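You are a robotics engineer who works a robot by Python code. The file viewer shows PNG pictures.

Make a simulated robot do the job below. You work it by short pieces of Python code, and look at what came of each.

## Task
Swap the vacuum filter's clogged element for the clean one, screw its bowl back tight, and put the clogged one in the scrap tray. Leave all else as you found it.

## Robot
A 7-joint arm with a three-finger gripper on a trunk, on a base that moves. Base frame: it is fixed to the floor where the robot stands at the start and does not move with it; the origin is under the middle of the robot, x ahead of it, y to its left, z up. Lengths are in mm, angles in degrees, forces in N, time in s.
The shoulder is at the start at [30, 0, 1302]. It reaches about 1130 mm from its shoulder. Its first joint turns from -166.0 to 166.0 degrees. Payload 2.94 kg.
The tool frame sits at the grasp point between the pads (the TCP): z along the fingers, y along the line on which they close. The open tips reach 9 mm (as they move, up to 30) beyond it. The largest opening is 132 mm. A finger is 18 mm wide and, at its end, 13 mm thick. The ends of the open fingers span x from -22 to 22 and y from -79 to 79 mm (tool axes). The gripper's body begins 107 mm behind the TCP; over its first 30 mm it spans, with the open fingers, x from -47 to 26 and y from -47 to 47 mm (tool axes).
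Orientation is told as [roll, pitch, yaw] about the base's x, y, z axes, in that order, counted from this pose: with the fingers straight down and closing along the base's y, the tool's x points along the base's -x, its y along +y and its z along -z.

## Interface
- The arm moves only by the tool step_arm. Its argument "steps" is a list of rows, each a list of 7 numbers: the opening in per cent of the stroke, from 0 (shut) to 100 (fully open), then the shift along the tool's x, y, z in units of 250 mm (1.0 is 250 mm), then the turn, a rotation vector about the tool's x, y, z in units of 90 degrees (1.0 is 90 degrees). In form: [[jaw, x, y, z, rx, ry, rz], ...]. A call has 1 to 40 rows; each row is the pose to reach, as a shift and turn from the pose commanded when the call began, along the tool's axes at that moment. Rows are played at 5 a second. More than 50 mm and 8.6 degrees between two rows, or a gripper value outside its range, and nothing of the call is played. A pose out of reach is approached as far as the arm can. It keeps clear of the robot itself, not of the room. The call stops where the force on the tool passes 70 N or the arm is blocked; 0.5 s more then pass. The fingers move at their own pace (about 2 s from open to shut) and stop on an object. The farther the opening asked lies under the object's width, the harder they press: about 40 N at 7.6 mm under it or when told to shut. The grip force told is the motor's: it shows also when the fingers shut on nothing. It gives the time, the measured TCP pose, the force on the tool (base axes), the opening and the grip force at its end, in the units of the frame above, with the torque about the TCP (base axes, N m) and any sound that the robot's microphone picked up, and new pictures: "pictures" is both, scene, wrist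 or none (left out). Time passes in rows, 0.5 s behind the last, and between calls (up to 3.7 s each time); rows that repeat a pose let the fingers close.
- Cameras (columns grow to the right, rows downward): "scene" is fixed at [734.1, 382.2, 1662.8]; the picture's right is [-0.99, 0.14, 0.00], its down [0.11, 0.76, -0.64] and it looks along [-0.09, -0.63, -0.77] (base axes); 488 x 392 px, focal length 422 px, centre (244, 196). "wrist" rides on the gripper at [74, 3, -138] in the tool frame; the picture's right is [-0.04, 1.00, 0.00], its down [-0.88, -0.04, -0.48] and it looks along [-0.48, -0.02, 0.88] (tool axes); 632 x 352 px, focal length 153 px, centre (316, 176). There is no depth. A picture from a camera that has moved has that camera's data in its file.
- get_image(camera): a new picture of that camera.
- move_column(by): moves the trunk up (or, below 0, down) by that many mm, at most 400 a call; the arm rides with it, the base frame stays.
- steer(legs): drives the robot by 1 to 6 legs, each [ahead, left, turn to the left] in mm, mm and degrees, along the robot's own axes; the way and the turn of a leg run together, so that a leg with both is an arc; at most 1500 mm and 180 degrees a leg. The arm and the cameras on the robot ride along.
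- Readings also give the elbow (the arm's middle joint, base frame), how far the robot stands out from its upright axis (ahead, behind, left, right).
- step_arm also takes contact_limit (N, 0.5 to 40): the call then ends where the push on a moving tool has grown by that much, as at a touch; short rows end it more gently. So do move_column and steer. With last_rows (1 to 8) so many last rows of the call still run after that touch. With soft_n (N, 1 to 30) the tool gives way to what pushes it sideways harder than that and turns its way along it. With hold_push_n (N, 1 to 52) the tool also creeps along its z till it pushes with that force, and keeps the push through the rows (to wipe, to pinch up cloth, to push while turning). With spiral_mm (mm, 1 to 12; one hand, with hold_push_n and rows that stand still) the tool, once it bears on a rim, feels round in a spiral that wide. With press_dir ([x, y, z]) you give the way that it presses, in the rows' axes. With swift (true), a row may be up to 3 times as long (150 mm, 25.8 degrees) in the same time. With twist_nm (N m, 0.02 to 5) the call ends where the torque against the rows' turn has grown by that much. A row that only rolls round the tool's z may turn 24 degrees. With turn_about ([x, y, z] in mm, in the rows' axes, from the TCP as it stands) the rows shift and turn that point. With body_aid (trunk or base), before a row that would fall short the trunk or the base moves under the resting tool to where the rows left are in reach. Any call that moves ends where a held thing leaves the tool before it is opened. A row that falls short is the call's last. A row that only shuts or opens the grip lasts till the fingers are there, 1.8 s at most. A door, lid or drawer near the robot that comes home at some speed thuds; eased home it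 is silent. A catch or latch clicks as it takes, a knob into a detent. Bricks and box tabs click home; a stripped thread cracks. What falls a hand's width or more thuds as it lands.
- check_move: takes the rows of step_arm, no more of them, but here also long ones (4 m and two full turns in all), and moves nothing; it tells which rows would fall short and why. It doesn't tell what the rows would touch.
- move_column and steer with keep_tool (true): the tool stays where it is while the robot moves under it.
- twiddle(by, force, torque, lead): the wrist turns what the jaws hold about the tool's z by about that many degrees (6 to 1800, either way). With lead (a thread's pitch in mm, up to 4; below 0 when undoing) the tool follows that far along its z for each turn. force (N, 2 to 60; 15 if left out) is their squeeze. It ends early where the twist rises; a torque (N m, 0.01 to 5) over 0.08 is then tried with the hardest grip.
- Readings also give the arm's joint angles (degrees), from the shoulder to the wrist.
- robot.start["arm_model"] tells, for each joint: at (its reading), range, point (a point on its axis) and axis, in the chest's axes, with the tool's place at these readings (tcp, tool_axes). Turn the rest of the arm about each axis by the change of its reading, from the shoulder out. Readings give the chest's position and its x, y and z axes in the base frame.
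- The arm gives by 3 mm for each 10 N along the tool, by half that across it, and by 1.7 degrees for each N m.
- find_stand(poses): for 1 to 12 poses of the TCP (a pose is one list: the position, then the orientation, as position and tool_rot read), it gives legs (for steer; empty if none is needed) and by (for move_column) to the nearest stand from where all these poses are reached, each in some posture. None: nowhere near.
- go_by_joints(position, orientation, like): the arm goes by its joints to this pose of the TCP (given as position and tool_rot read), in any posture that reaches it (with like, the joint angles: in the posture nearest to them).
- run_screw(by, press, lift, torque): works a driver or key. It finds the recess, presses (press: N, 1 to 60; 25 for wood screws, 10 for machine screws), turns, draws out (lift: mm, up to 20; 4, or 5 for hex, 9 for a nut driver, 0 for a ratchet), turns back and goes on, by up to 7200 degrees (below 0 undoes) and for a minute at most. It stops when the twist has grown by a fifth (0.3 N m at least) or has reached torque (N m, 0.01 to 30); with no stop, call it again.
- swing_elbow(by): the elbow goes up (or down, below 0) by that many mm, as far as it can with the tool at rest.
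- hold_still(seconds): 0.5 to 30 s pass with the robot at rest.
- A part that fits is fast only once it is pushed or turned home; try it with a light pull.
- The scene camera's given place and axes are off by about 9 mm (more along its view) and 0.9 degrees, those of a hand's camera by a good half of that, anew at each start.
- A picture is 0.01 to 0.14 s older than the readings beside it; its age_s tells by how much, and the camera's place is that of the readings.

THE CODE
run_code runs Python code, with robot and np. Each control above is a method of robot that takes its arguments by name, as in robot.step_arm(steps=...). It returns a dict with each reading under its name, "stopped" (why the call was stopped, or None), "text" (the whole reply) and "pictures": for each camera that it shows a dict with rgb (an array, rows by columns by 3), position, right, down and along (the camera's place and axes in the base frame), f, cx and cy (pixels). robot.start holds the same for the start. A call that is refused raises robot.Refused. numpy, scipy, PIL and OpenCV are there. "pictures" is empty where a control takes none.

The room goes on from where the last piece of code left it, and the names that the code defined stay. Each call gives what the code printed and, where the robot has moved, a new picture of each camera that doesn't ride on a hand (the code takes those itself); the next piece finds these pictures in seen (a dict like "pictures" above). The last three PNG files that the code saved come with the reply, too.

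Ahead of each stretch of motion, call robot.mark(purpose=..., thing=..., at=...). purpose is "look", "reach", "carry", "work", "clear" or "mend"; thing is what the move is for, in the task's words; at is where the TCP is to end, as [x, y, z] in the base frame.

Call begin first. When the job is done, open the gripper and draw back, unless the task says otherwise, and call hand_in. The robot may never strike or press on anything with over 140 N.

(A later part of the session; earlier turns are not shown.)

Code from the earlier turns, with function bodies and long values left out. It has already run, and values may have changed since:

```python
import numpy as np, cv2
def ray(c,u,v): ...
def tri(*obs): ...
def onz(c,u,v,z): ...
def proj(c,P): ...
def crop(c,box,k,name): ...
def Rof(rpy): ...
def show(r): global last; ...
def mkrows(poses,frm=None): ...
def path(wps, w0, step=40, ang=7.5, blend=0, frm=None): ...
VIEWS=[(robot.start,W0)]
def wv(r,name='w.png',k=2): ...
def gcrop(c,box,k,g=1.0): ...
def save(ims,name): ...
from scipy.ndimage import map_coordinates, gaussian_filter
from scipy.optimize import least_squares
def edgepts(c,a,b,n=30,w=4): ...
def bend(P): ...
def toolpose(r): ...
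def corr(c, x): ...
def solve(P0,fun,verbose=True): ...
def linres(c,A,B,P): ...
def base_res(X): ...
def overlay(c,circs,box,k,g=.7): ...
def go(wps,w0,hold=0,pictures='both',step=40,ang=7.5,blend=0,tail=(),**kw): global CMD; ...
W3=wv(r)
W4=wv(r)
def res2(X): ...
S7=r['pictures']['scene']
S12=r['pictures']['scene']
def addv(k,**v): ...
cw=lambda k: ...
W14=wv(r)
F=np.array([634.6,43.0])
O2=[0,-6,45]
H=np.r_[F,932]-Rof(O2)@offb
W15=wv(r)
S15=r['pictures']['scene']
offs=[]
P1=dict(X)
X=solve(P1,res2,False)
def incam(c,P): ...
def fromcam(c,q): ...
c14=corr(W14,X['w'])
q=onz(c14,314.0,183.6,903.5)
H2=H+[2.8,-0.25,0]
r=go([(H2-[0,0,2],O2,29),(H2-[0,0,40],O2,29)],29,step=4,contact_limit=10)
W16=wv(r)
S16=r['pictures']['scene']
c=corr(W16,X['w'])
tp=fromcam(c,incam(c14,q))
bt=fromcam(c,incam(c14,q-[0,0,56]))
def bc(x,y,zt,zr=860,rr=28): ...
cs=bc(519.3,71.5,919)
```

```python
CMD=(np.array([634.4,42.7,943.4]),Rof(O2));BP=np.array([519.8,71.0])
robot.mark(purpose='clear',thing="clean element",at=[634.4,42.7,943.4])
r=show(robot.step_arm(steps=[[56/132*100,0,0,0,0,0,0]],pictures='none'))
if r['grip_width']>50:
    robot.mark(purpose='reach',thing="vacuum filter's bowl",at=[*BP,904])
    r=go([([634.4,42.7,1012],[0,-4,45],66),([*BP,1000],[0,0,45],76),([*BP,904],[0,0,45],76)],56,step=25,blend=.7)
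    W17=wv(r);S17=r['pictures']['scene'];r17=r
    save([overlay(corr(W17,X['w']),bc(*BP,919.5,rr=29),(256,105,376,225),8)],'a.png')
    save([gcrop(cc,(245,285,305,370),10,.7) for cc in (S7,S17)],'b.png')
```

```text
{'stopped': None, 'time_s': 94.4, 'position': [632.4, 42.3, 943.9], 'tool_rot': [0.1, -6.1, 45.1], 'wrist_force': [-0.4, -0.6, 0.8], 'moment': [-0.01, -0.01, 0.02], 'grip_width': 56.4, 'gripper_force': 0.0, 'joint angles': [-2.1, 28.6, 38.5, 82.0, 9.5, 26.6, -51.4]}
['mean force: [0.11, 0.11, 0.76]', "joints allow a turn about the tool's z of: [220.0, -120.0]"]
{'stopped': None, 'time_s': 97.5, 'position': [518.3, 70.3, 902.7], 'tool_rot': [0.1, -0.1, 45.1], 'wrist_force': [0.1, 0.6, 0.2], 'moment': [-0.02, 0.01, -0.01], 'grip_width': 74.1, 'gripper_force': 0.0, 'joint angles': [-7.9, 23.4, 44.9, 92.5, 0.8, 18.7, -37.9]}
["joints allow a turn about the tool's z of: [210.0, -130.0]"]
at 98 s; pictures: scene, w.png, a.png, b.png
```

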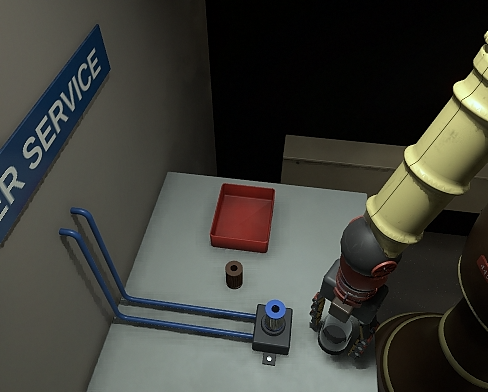

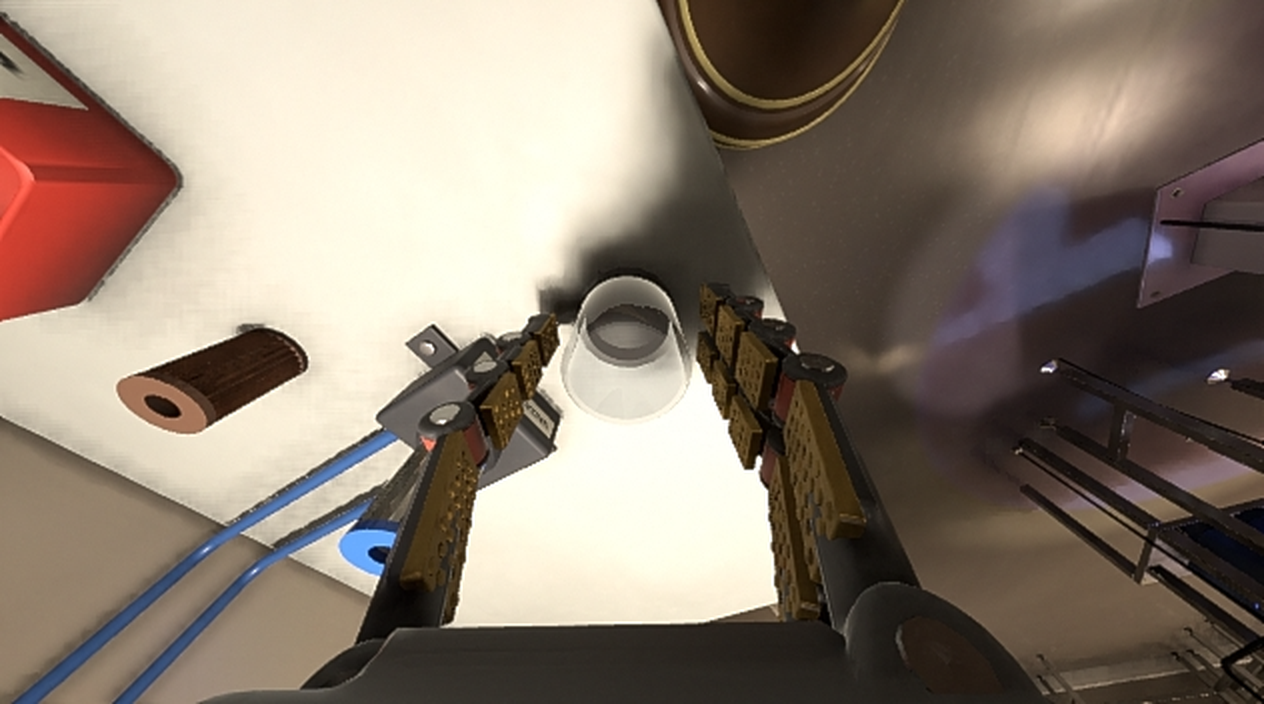

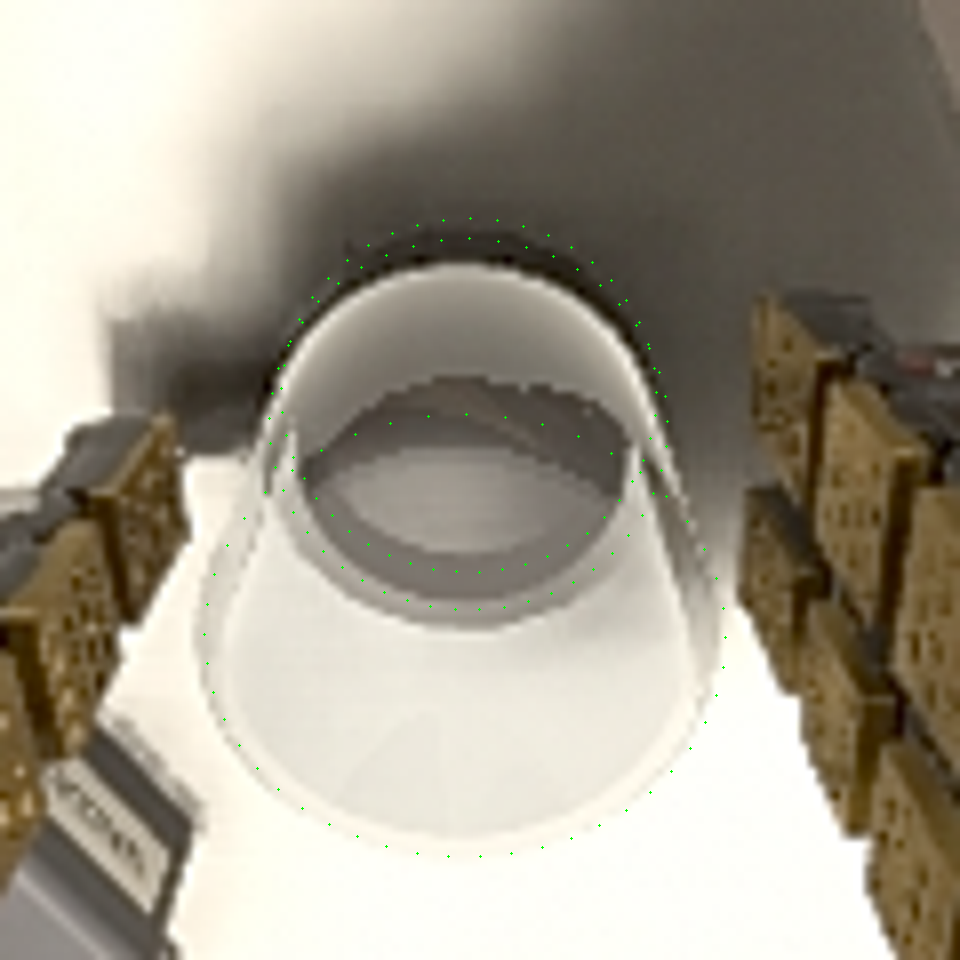

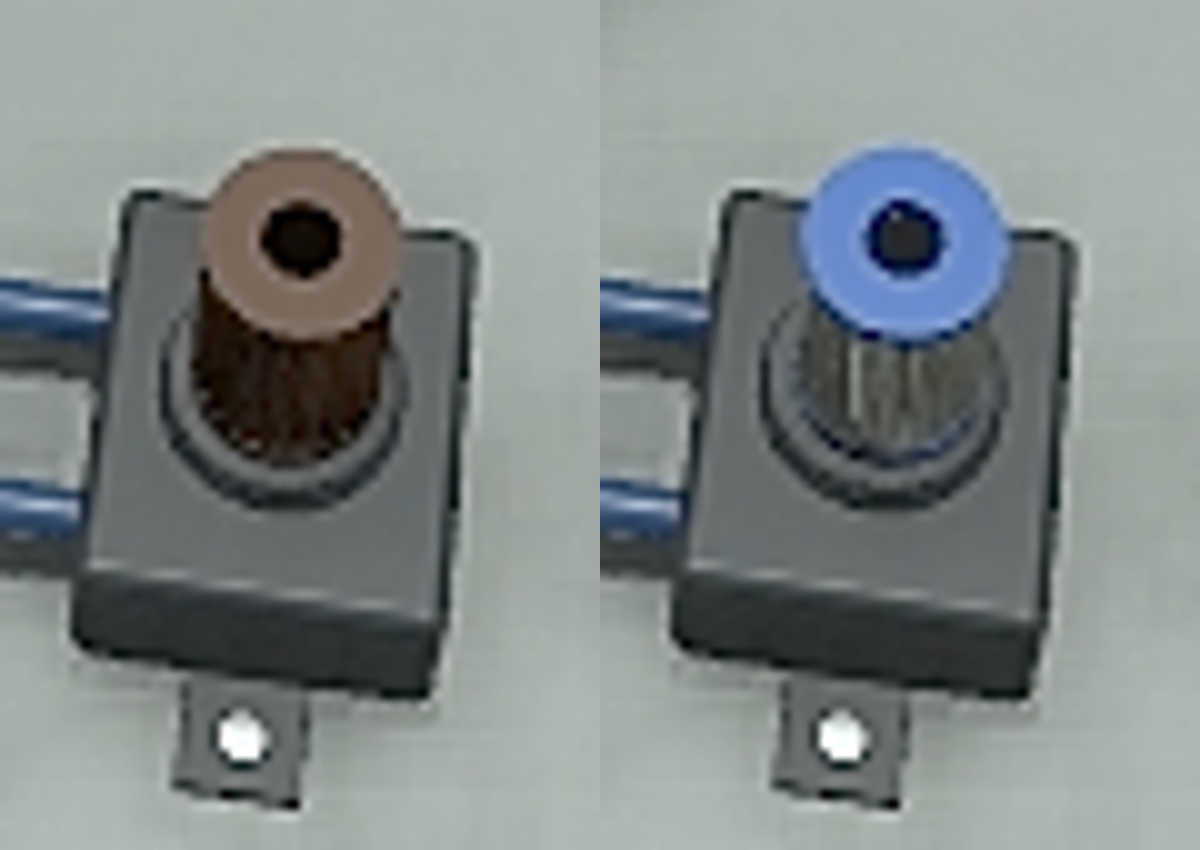

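```python
d=Rof([0,0,45])@np.array([-2.3,-0.5,0]);print(d)
CMD=(np.r_[BP+[0.6,0]-d[:2],903.3],Rof([0,0,45]))
T=(np.r_[BP+[0.6,0],903.3],Rof([0,0,45]))
robot.mark(purpose='reach',thing="vacuum filter's bowl",at=[float(v) for v in T[0]])
r=show(robot.step_arm(steps=mkrows([(*T,64),(*T,46)],CMD),pictures='both'));CMD=T
W18=wv(r);r18=r
if 51<r['grip_width']<56:
    F=np.array([634.4,42.9])
    robot.mark(purpose='carry',thing="vacuum filter's bowl",at=[*F,954])
    r=go([([*T[0][:2],1035],[0,0,45],46),([*F,1035],[0,0,45],46),([*F,1018],[0,0,45],46)],46,step=24,blend=.7)
    W19=wv(r);S19=r['pictures']['scene']
    save([gcrop(cc,(266,95,366,225),7,.8) for cc in (W18,W19)],'a.png')
    save([gcrop(S19,(240,260,320,370),9,.6)],'b.png')
```

```text
[1.97989899 1.27279221 0.        ]
{'stopped': None, 'time_s': 99.2, 'position': [520.8, 70.9, 903.2], 'tool_rot': [0.1, 0.0, 45.1], 'wrist_force': [-0.3, -0.6, -0.1], 'moment': [0.01, -0.01, 0.01], 'grip_width': 53.7, 'gripper_force': 38.6, 'joint angles': [-8.1, 23.8, 44.7, 92.1, 0.6, 19.1, -37.5]}
["joints allow a turn about the tool's z of: [210.0, -130.0]"]
{'stopped': None, 'time_s': 102.4, 'position': [634.6, 43.9, 1017.7], 'tool_rot': [-0.1, -0.1, 45.0], 'wrist_force': [-0.5, 0.8, 0.1], 'moment': [0.0, -0.01, 0.0], 'grip_width': 53.7, 'gripper_force': 38.4, 'joint angles': [-4.0, 24.9, 33.7, 82.4, 0.2, 38.5, -41.2]}
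["joints allow a turn about the tool's z of: [210.0, -130.0]"]
at 102 s; pictures: scene, w.png, a.png, b.png
```

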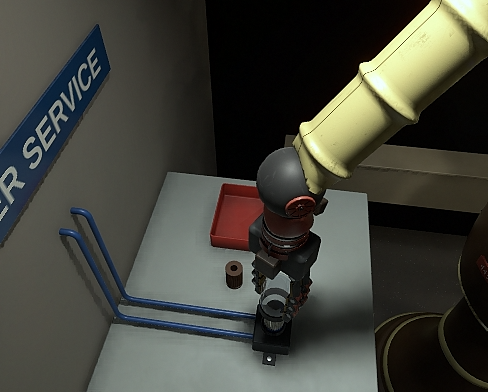

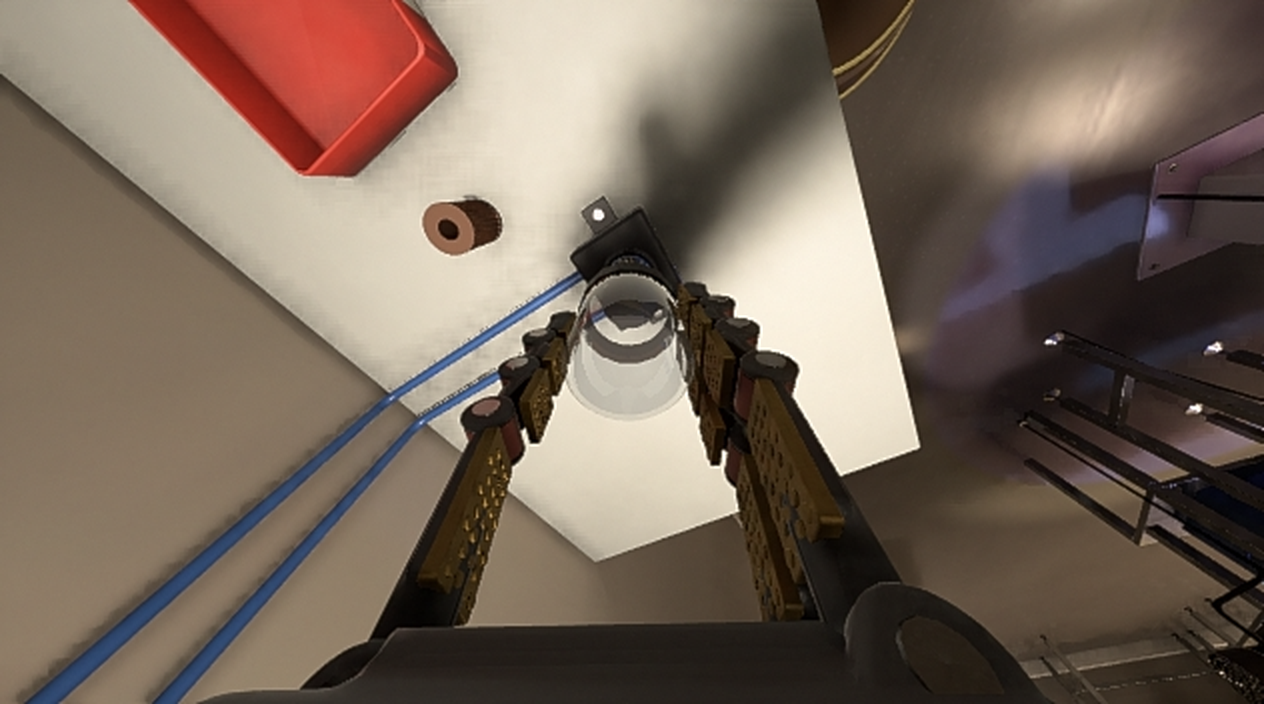

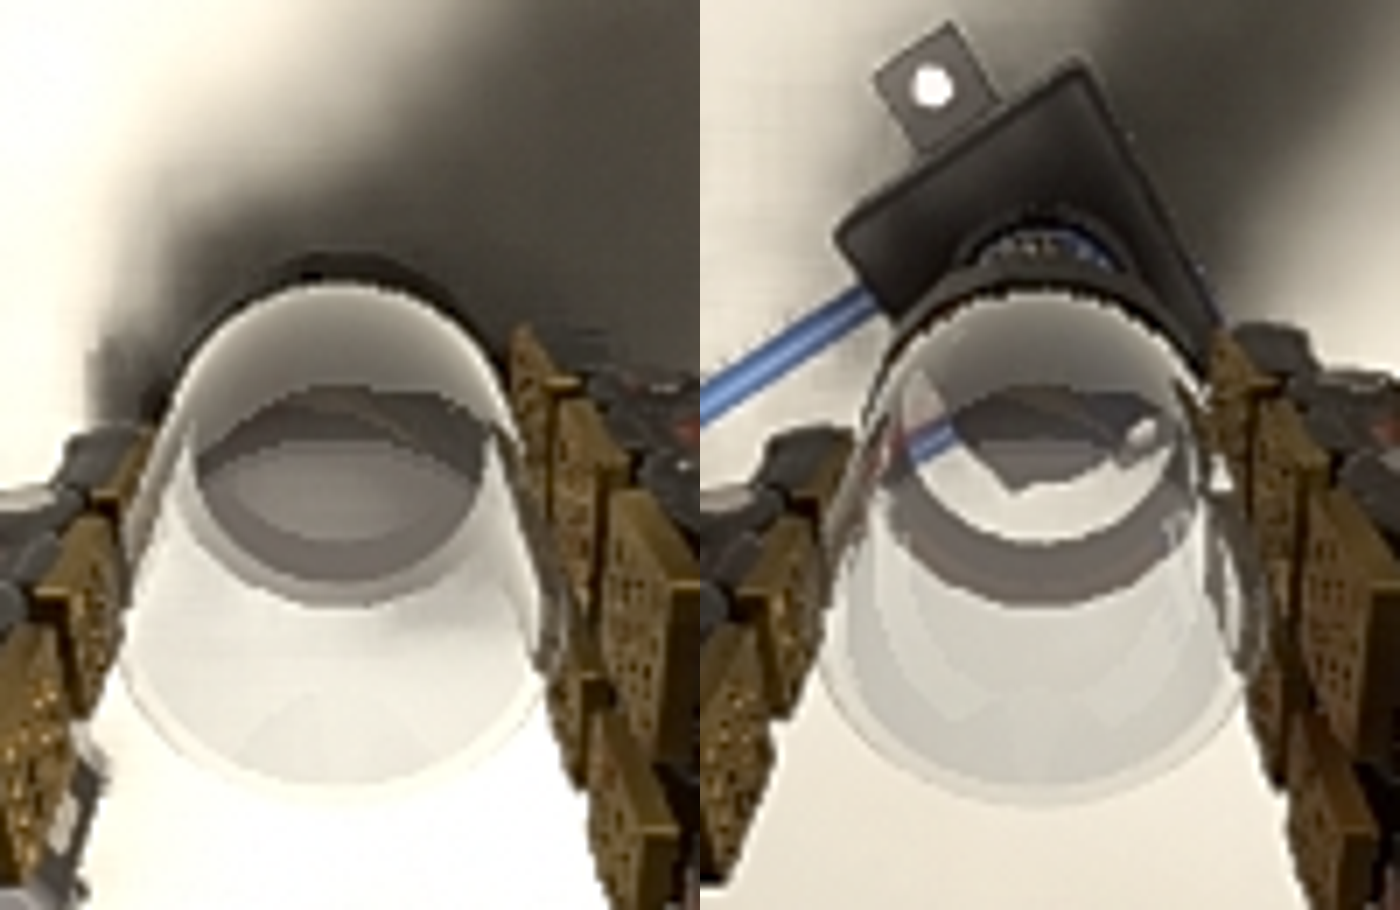

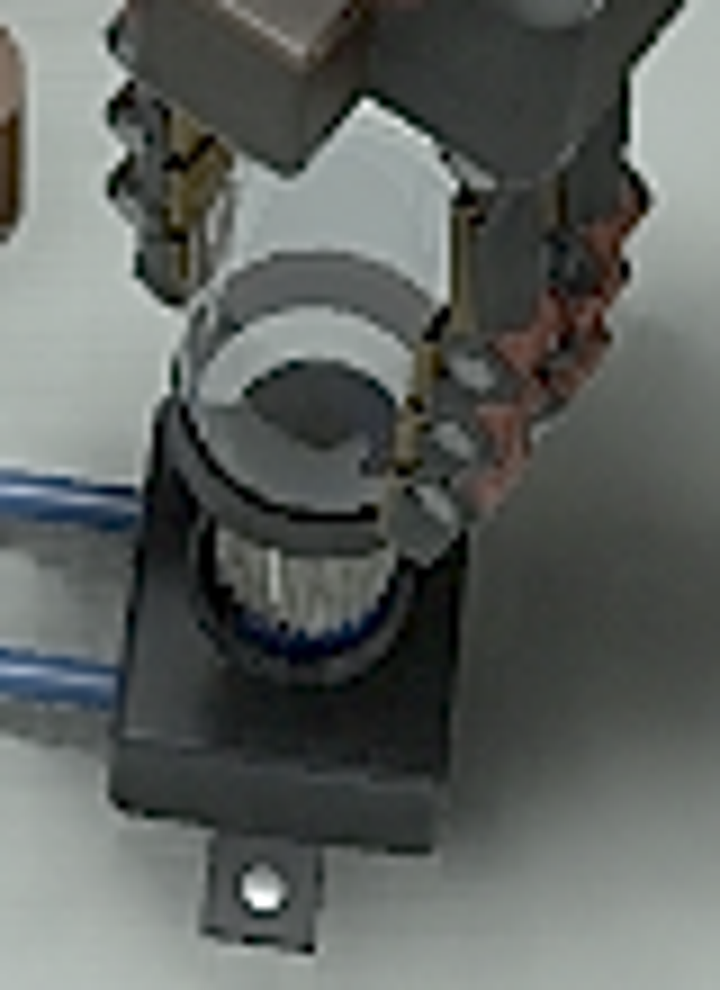

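```python
addv(19,c=W19,sm=(266+232/7,95+87/7),ed={'back':[((3,39),(180,184)),((260,250),(294,277))],'front':[((422,55),(458,217))],'pos':[((304,279),(362,258)),((426,236),(455,225))]})
P1=dict(X);P1['e19']=np.zeros(6);X=solve(P1,res2,False);print(X['e19'],X['filt'])
c18=corr(W18,X['w']);c19=cw(19)
# bowl in W18: far top edge, near ring foot, inner far foot
pts=[((266+338/7,95+808/7),919.3,26.8),((266+338/7,95+252/7),847.6,29),((266+125/7,95+680/7),919.3,26.8),((266+545/7,95+680/7),919.3,26.8)]
sol=least_squares(lambda x:[np.linalg.norm(onz(c18,*uv,z)[:2]-x)-rr for uv,z,rr in pts],BP);print(sol.x,sol.fun)
bt=fromcam(c19,incam(c18,np.r_[sol.x,847.6]));tp=fromcam(c19,incam(c18,np.r_[sol.x,919.5]));print(bt,tp)
cs=[(*bt,29),(*tp,26.8),(*F,897.5,18),(*F,953.3,18)]
save([overlay(c19,cs,(266,95,366,225),7),overlay(corr(S19,X['s']),cs,(240,260,320,370),9,.6)],'a.png')
```

```text
19 [('back', (np.float64(-0.01), np.float64(0.03))), ('back', (np.float64(0.0), np.float64(0.0))), ('front', (np.float64(-0.06), np.float64(0.05))), ('pos', (np.float64(-0.01), np.float64(0.03))), ('pos', (np.float64(0.0), np.float64(0.0)))]
[ 0.22175986 -0.24995714  1.14661068  0.07706841 -0.0147327   0.14111058] [634.45043427  42.87672583 953.58013821  52.24595179   6.71276125]
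[519.31500241  70.21818826] [-0.5053297  -1.02578315 -1.00216197 -1.00184908]
[634.56508084  42.01352511 964.12090701] [ 634.39628412   42.16452754 1036.01562004]
at 102 s; pictures: a.png
```

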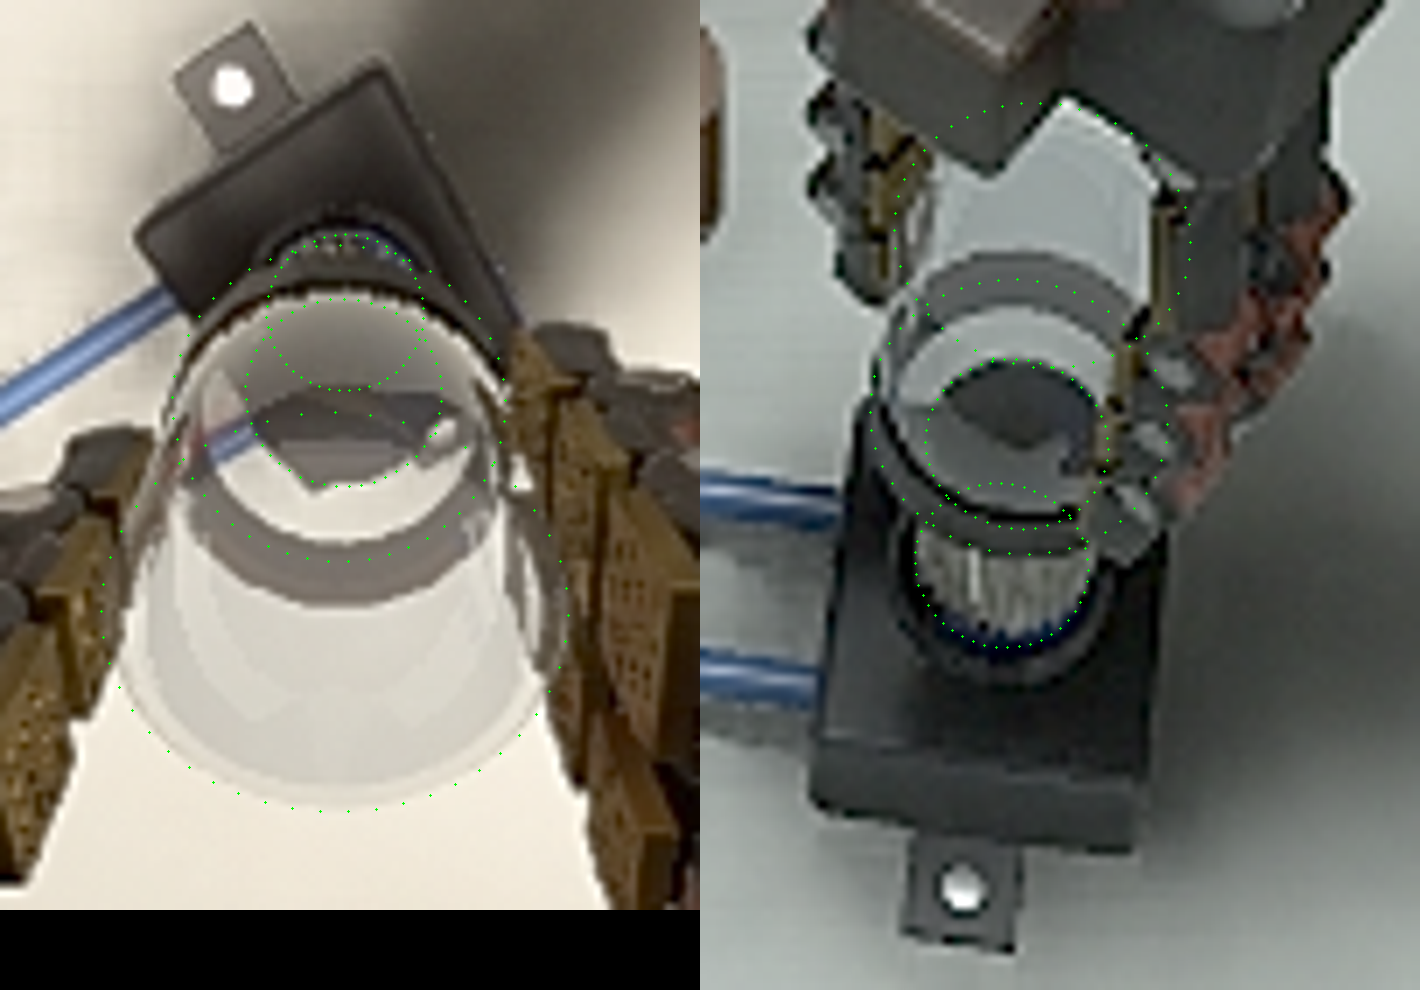

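```python
robot.mark(purpose='carry',thing="vacuum filter's bowl",at=[634.4,43.4,953])
r=go([([634.4,43.4,1010],[0,0,45],46),([634.4,43.4,943],[0,0,45],46)],46,step=5,contact_limit=5)
W20=wv(r);S20=r['pictures']['scene']
c=corr(W20,X['w']);bt=fromcam(c,incam(c18,np.r_[sol.x,847.6]));tp=fromcam(c,incam(c18,np.r_[sol.x,919.5]));print(bt,tp)
cs=[(*bt,29),(*tp,26.8),(*F,953.3,18)]
save([overlay(c,cs,(266,95,366,225),7),overlay(corr(S20,X['s']),cs,(240,260,320,370),9,.6)],'a.png')
```

```text
{'stopped': "stopped in row 17: the force on the tool changed by as much as was asked; the commanded pose now lies on the row's line, as far along as the tool got", 'time_s': 106.3, 'position': [635.9, 43.2, 953.0], 'tool_rot': [0.0, -0.1, 45.0], 'wrist_force': [1.6, -4.3, -0.3], 'moment': [-0.02, 0.02, -0.02], 'grip_width': 53.7, 'gripper_force': 37.8, 'joint angles': [-4.1, 30.7, 35.9, 79.8, 0.2, 33.2, -41.2]}
["joints allow a turn about the tool's z of: [210.0, -130.0]", "stopped in row 17: the force on the tool changed by as much as was asked; the commanded pose now lies on the row's line, as far along as the tool got"]
[634.51913564  42.66691831 897.63662869] [634.3580782   42.77308801 969.54169476]
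at 106 s; pictures: scene, w.png, a.png
```

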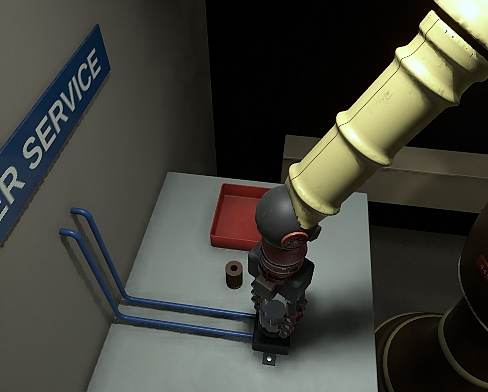

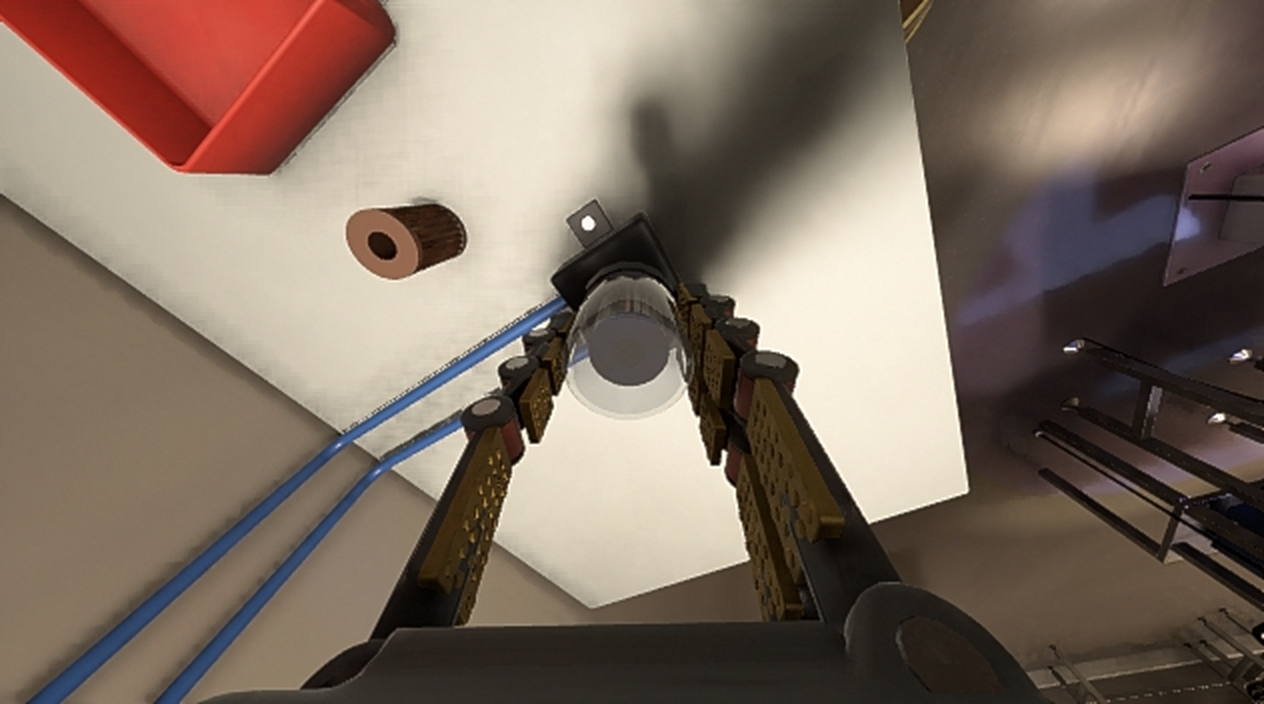

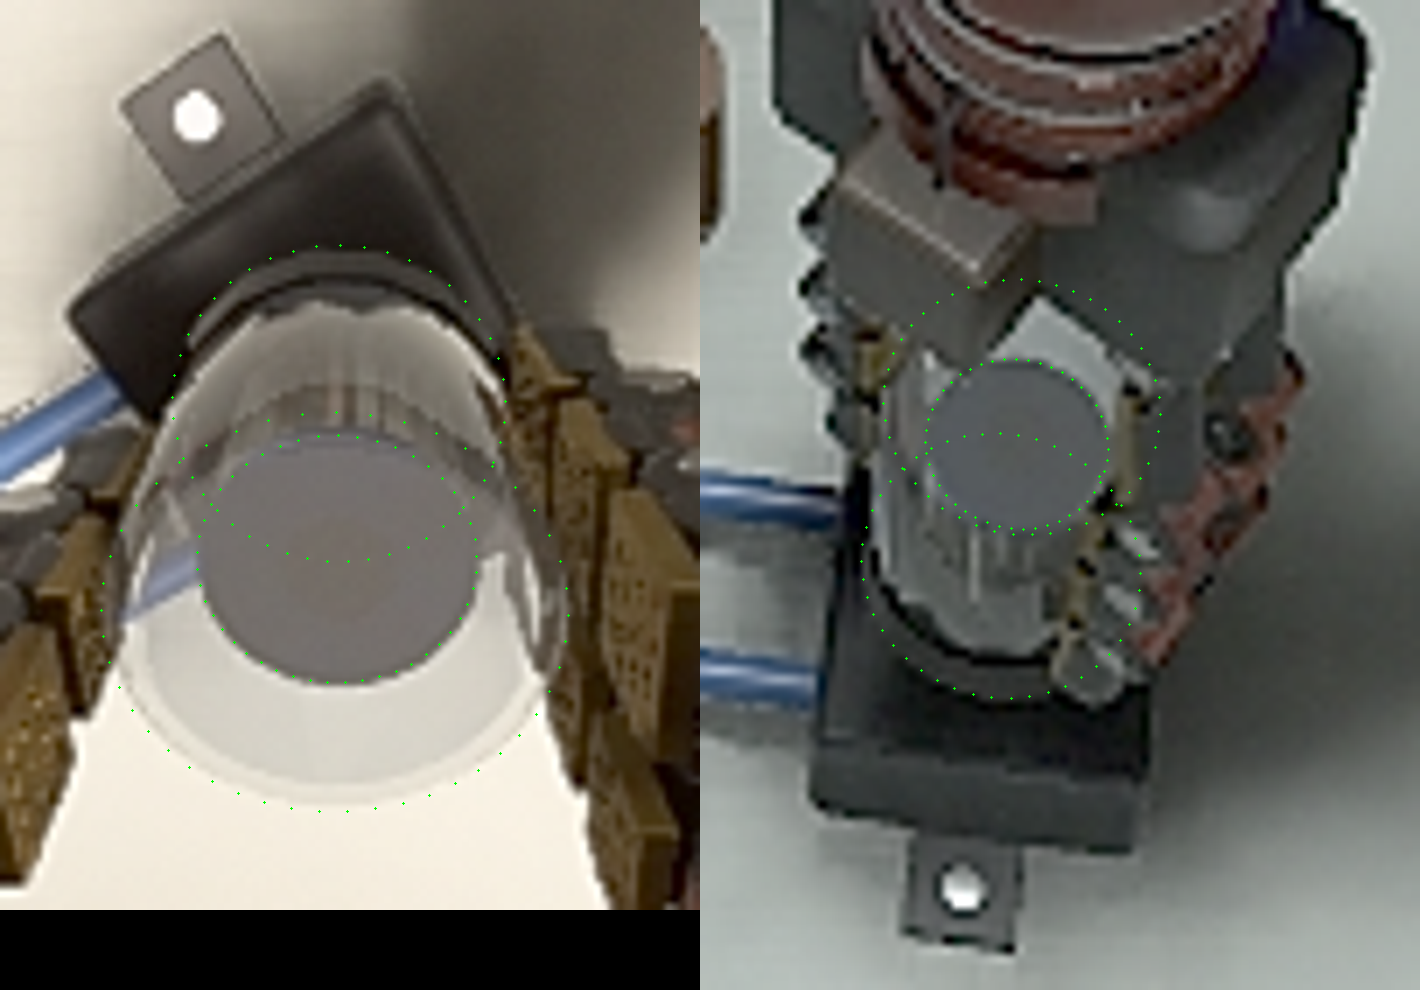

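```python
robot.mark(purpose='work',thing="vacuum filter's bowl",at=[634.6,42.9,944])
r=show(robot.twiddle(by=1350,force=25,torque=1.0,lead=3))
print(r['text'])
W21=wv(r);S21=robot.get_image(camera='scene')['pictures']['scene']
cs=[(*F,888,28.5),(*F,960,26.3),(*F,953.3,18)]
save([overlay(corr(W21,X['w']),cs,(266,95,366,225),7),overlay(corr(S21,X['s']),cs,(240,260,320,370),9,.6)],'a.png')
save([gcrop(cc,(272,110,356,215),8,.6) for cc in (W3,W21)],'b.png')
```

```text
{'stopped': 'the twist at the wrist rose to the torque asked for', 'time_s': 158.6, 'position': [633.8, 44.6, 947.1], 'tool_rot': [-0.2, -0.2, 7.7], 'wrist_force': [0.2, -0.2, 0.5], 'moment': [0.03, 0.01, -0.04], 'grip_width': 67.2, 'gripper_force': 0.0, 'joint angles': [-4.1, 30.9, 36.3, 79.6, -0.2, 32.6, -3.4]}
['mean force: [-1.15, 0.04, -0.26]', 'fingers rolled: 1105.0', 'strokes: 9', 'stopped: the twist at the wrist rose to the torque asked for']
time_s: 158.6
position: [633.8, 44.6, 947.1]
tool_rot: [-0.2, -0.2, 7.7]
wrist_force: [0.2, -0.2, 0.5]
mean force: [-1.15, 0.04, -0.26]
moment: [0.03, 0.01, -0.04]
grip_width: 67.2
gripper_force: 0.0
joint angles: [-4.1, 30.9, 36.3, 79.6, -0.2, 32.6, -3.4]
elbow: [365.0, 25.3, 1541.5]
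trunk travel left (down, up): [-366.0, 174.0]
robot x, y, heading: [0.7, 1.6, 0.4]
stands out: [688.0, 270.0, 277.0, 270.0]
chest position: [7.1, 1.5, 1300.7]
chest axes: [[1.0, 0.0, -0.0057], [0.0, 1.0, -0.0013], [0.0057, 0.0013, 1.0]]
fingers rolled: 1105.0
strokes: 9
stopped: the twist at the wrist rose to the torque asked for
at 159 s; pictures: scene, w.png, a.png, b.png
```

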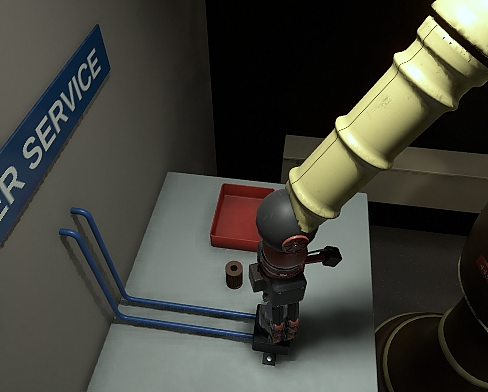

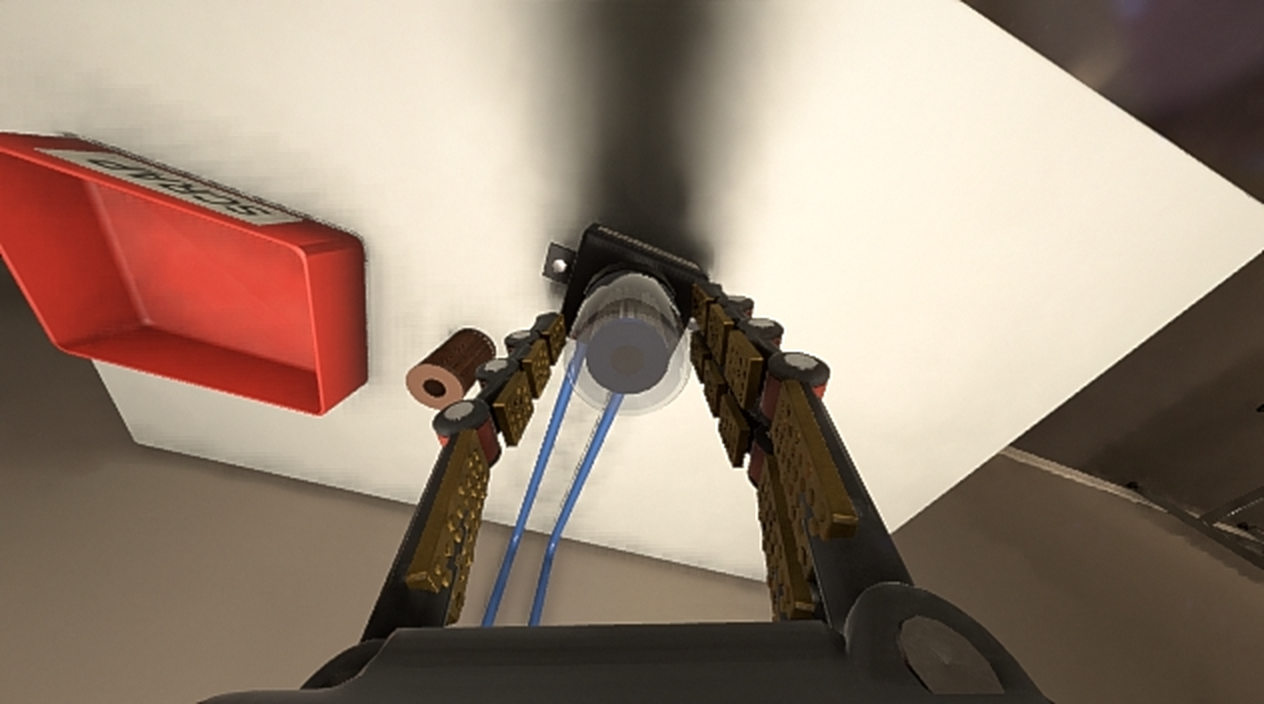

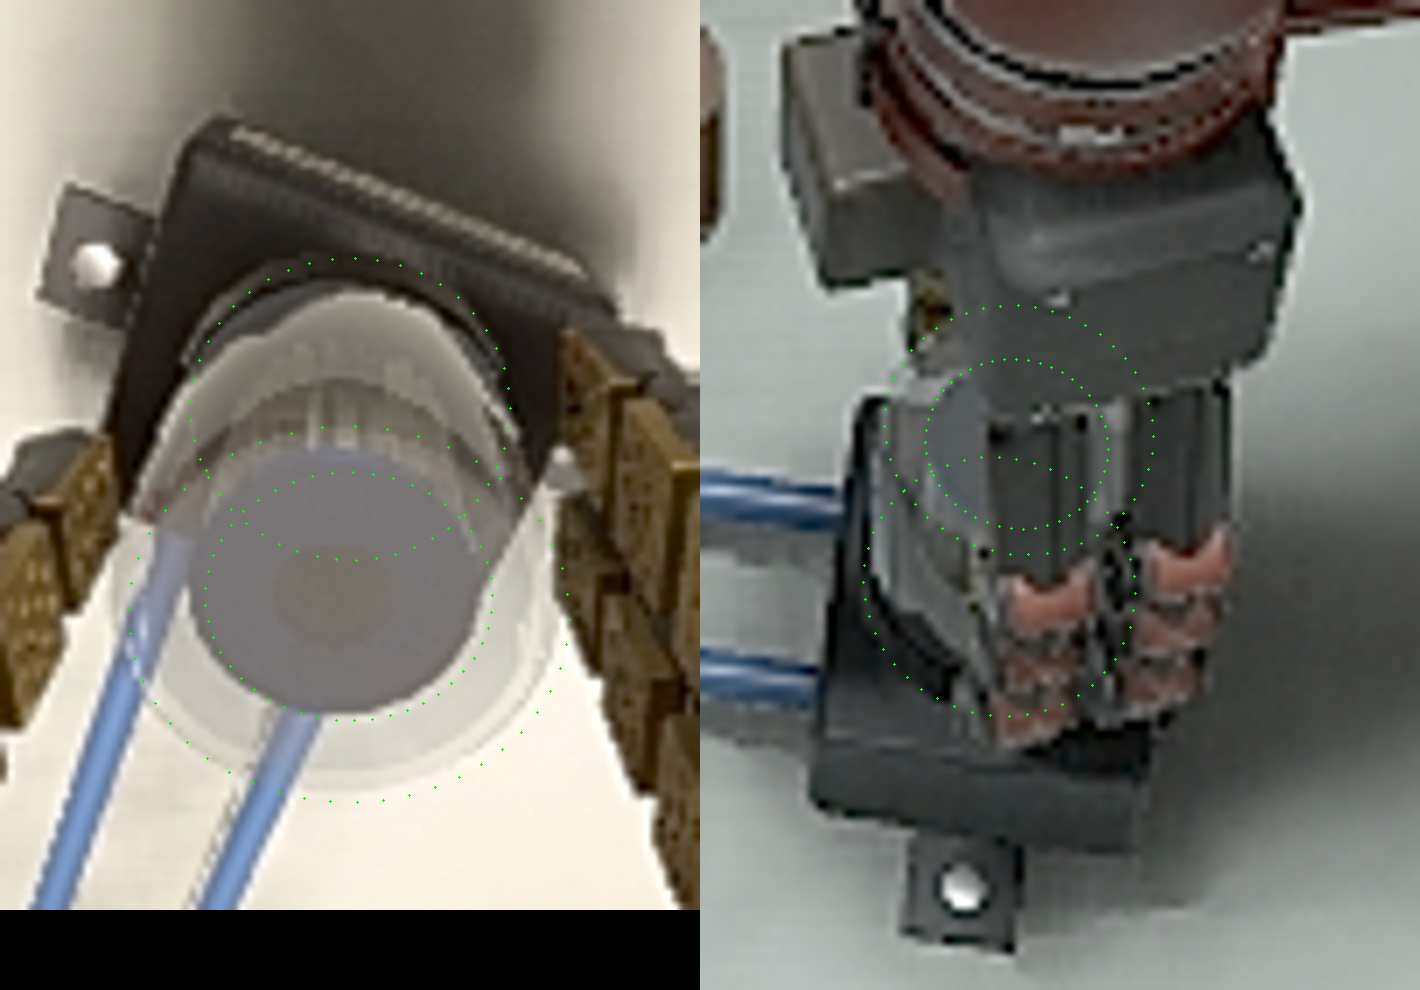

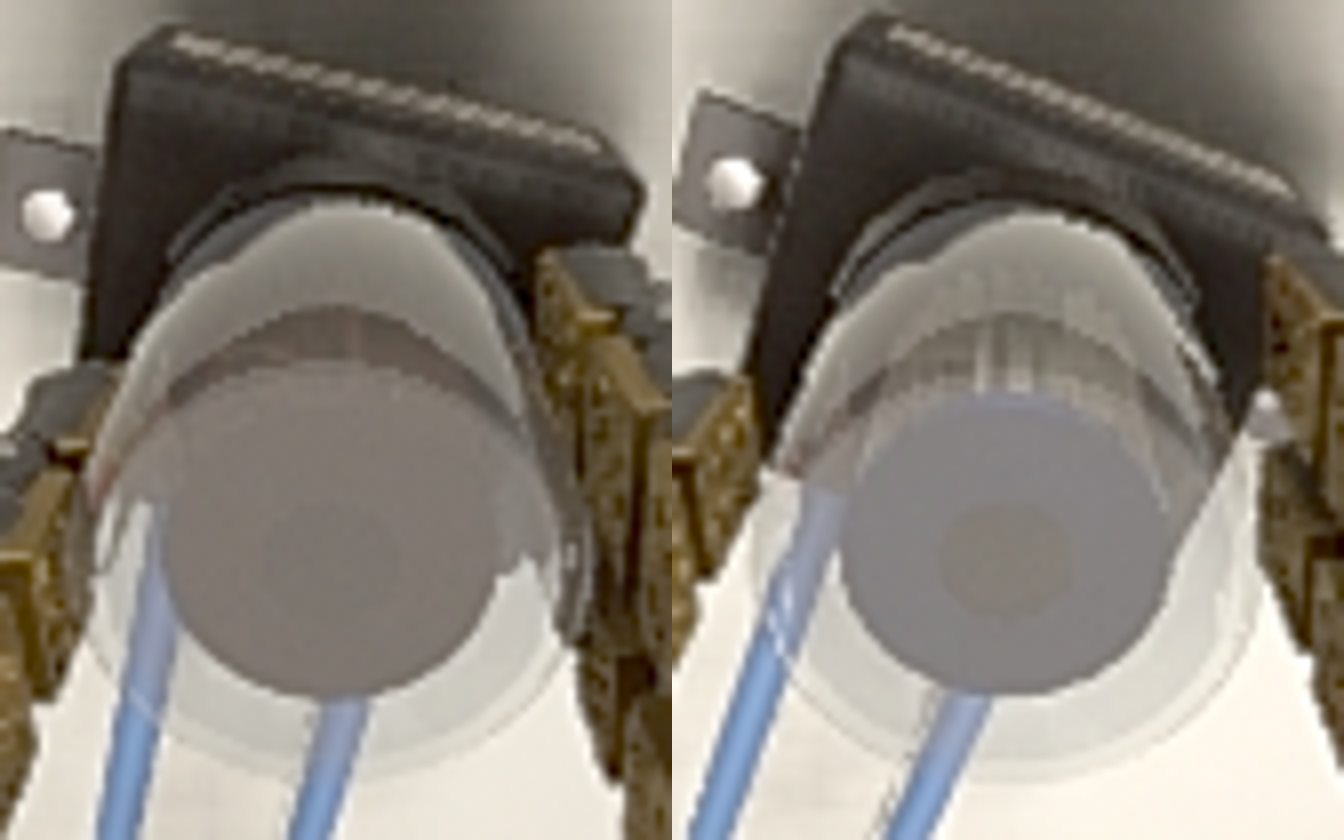

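```python
addv(21,c=W21,sm=(266+97/7,95+266/7),ed={'back':[((74,222),(205,248)),((290,266),(378,288))],'pos':[((510,219),(626,129))],'front':[((486,4),(626,99))],'neg':[((47,184),(65,216))]})
addv(20,c=W20,sm=(266+197/7,95+117/7),ed={'back':[((3,99),(160,210)),((250,273),(290,301))],'front':[((454,30),(484,240))],'pos':[((302,302),(368,282)),((442,259),(480,247))]})
addv(3,c=W3,sm=(278.0,136.7),el=(313.6,180.3),ed={'back':[((106,244.5),(195,256)),((305,271),(370,280))],'pos':[((626,116),(535,199))],'front':[((564,3),(626,28))]})
addv(4,c=W4,sm=(279.6,135.7),el=(313,176),ed={'back':[((110,238.5),(198,252)),((305,269),(376,279))],'pos':[((626,110),(528,199))],'front':[((532,3),(626,42))]})
P1=dict(X);P1['e20']=np.zeros(6);P1['e21']=np.zeros(6);X=solve(P1,res2,False);F=X['filt'][:2];print(F)
def radial(c,z,r0,r1,angs,cen):
    g=c['rgb'].astype(float).mean(2);rs=np.arange(r0,r1,.1);a0=np.arctan2(c['down'][1],c['down'][0]);out=[]
    for a in np.radians(angs)+a0:
        uv=proj(c,np.c_[cen[0]+rs*np.cos(a),cen[1]+rs*np.sin(a),z+0*rs]);out.append(map_coordinates(g,[uv[:,1]-.5,uv[:,0]-.5],order=3))
    return rs,np.mean(out,0)
for k in (2,3,4,20,21):
    c=cw(k);o=[]
    for angs in (np.arange(0,20,1.),np.arange(20,40,1.)):
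        rs,v=radial(c,960,21,38,angs,F);d=np.gradient(v);pk=[i for i in range(1,len(d)-1) if d[i]>d[i-1] and d[i]>d[i+1] and d[i]>.5]
        o.append([round(rs[i],1) for i in pk])
    rs,v=radial(c,953.4,14,21,np.arange(0,40,1.),F);o.append(('el',round(rs[np.argmax(np.gradient(v))],1)))
    print(k,X['e%d'%k].round(2),o)
```

```text
21 [('back', (np.float64(0.26), np.float64(0.08))), ('back', (np.float64(-0.51), np.float64(0.08))), ('pos', (np.float64(-0.05), np.float64(0.02))), ('front', (np.float64(0.01), np.float64(0.04))), ('neg', (np.float64(0.06), np.float64(0.04)))]
20 [('back', (np.float64(-0.01), np.float64(0.03))), ('back', (np.float64(-0.08), np.float64(0.03))), ('front', (np.float64(0.03), np.float64(0.11))), ('pos', (np.float64(0.04), np.float64(0.03))), ('pos', (np.float64(-0.01), np.float64(0.03)))]
3 [('back', (np.float64(0.07), np.float64(0.1))), ('back', (np.float64(0.1), np.float64(0.08))), ('pos', (np.float64(-0.04), np.float64(0.03))), ('front', (np.float64(-0.04), np.float64(0.03)))]
4 [('back', (np.float64(0.05), np.float64(0.02))), ('back', (np.float64(-0.01), np.float64(0.11))), ('pos', (np.float64(-0.05), np.float64(0.04))), ('front', (np.float64(0.02), np.float64(0.05)))]
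[634.35742696  42.83520806]
2 [ 0.12  0.52  0.18  0.01 -0.11  0.14] [[np.float64(22.2), np.float64(25.4), np.float64(29.9), np.float64(32.4)], [np.float64(22.3), np.float64(25.7)], ('el', np.float64(18.6))]
3 [-0.84  0.45 -0.32 -0.11 -0.    0.  ] [[np.float64(21.9), np.float64(25.2), np.float64(29.8)], [np.float64(22.1), np.float64(25.4)], ('el', np.float64(18.5))]
4 [ 0.85 -0.05  0.24  0.03 -0.01  0.08] [[np.float64(24.8), np.float64(28.1), np.float64(31.5)], [np.float64(27.6), np.float64(31.3)], ('el', np.float64(18.7))]
20 [ 0.1  -0.31  0.17  0.03 -0.05  0.14] [[np.float64(29.8), np.float64(33.4)], [np.float64(29.1), np.float64(32.7)], ('el', np.float64(18.4))]
21 [ 0.65  0.29  1.   -0.1   0.03  0.06] [[np.float64(21.6), np.float64(25.0)], [np.float64(21.6), np.float64(24.9)], ('el', np.float64(17.3))]
at 159 s; pictures: none, as the robot has not moved
```

```python
a=np.radians(X['tab'][3]);ex=np.array([np.cos(a),np.sin(a),0]);ey=np.array([-ex[1],ex[0],0])
def rect(c,z,h=62,k=5,g=.55):
    t=np.arange(-h,h,1/k);U,V=np.meshgrid(t,t);P=np.r_[F,z]+U[...,None]*ey+V[...,None]*ex
    uv=proj(c,P.reshape(-1,3));im=np.stack([map_coordinates(c['rgb'][...,i].astype(float),[uv[:,1]-.5,uv[:,0]-.5],order=3) for i in range(3)],-1).reshape(len(t),len(t),3)
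    return (255*(np.clip(im,0,255)/255)**g).astype(np.uint8)
def prof(c,z,xs,ys,ax):
    Xx,Yy=np.meshgrid(xs,ys,indexing='ij');P=np.r_[F,z]+Yy[...,None]*ey+Xx[...,None]*ex;uv=proj(c,P.reshape(-1,3))
    return map_coordinates(c['rgb'].astype(float).mean(2),[uv[:,1]-.5,uv[:,0]-.5],order=3).reshape(Xx.shape).mean(ax)
for k in (2,3,4,21):
    c=cw(k);xs=np.arange(30,40,.05);far=xs[np.argmax(np.gradient(prof(c,888,xs,np.arange(-38,-33,.5),1)))]
    ys=np.arange(-46,-36,.05);lf=ys[np.argmin(np.gradient(prof(c,888,np.arange(-30,-22,.5),ys,0)))]
    xs=np.arange(-48,-36,.05);lab=xs[np.argmax(prof(c,888,xs,np.arange(-20,20,.5),1))]
    print(k,round(far,2),round(lf,2),round(lab,2),c['position'].round(1))
save([rect(cw(k),888,k=4) for k in (2,4,21)],'a.png')
save([rect(cw(k),960,h=40,k=6,g=1) for k in (2,3,21)],'b.png')
```

```text
2 33.3 -39.6 -37.8 [ 572.1   46.5 1068.4]
3 30.35 -39.45 -37.95 [ 569.3   47.9 1066.9]
4 33.25 -39.35 -38.05 [ 567.9   48.3 1076.2]
21 38.35 -40.35 -37.95 [ 567.1   37.8 1068.6]
at 159 s; pictures: a.png, b.png
```

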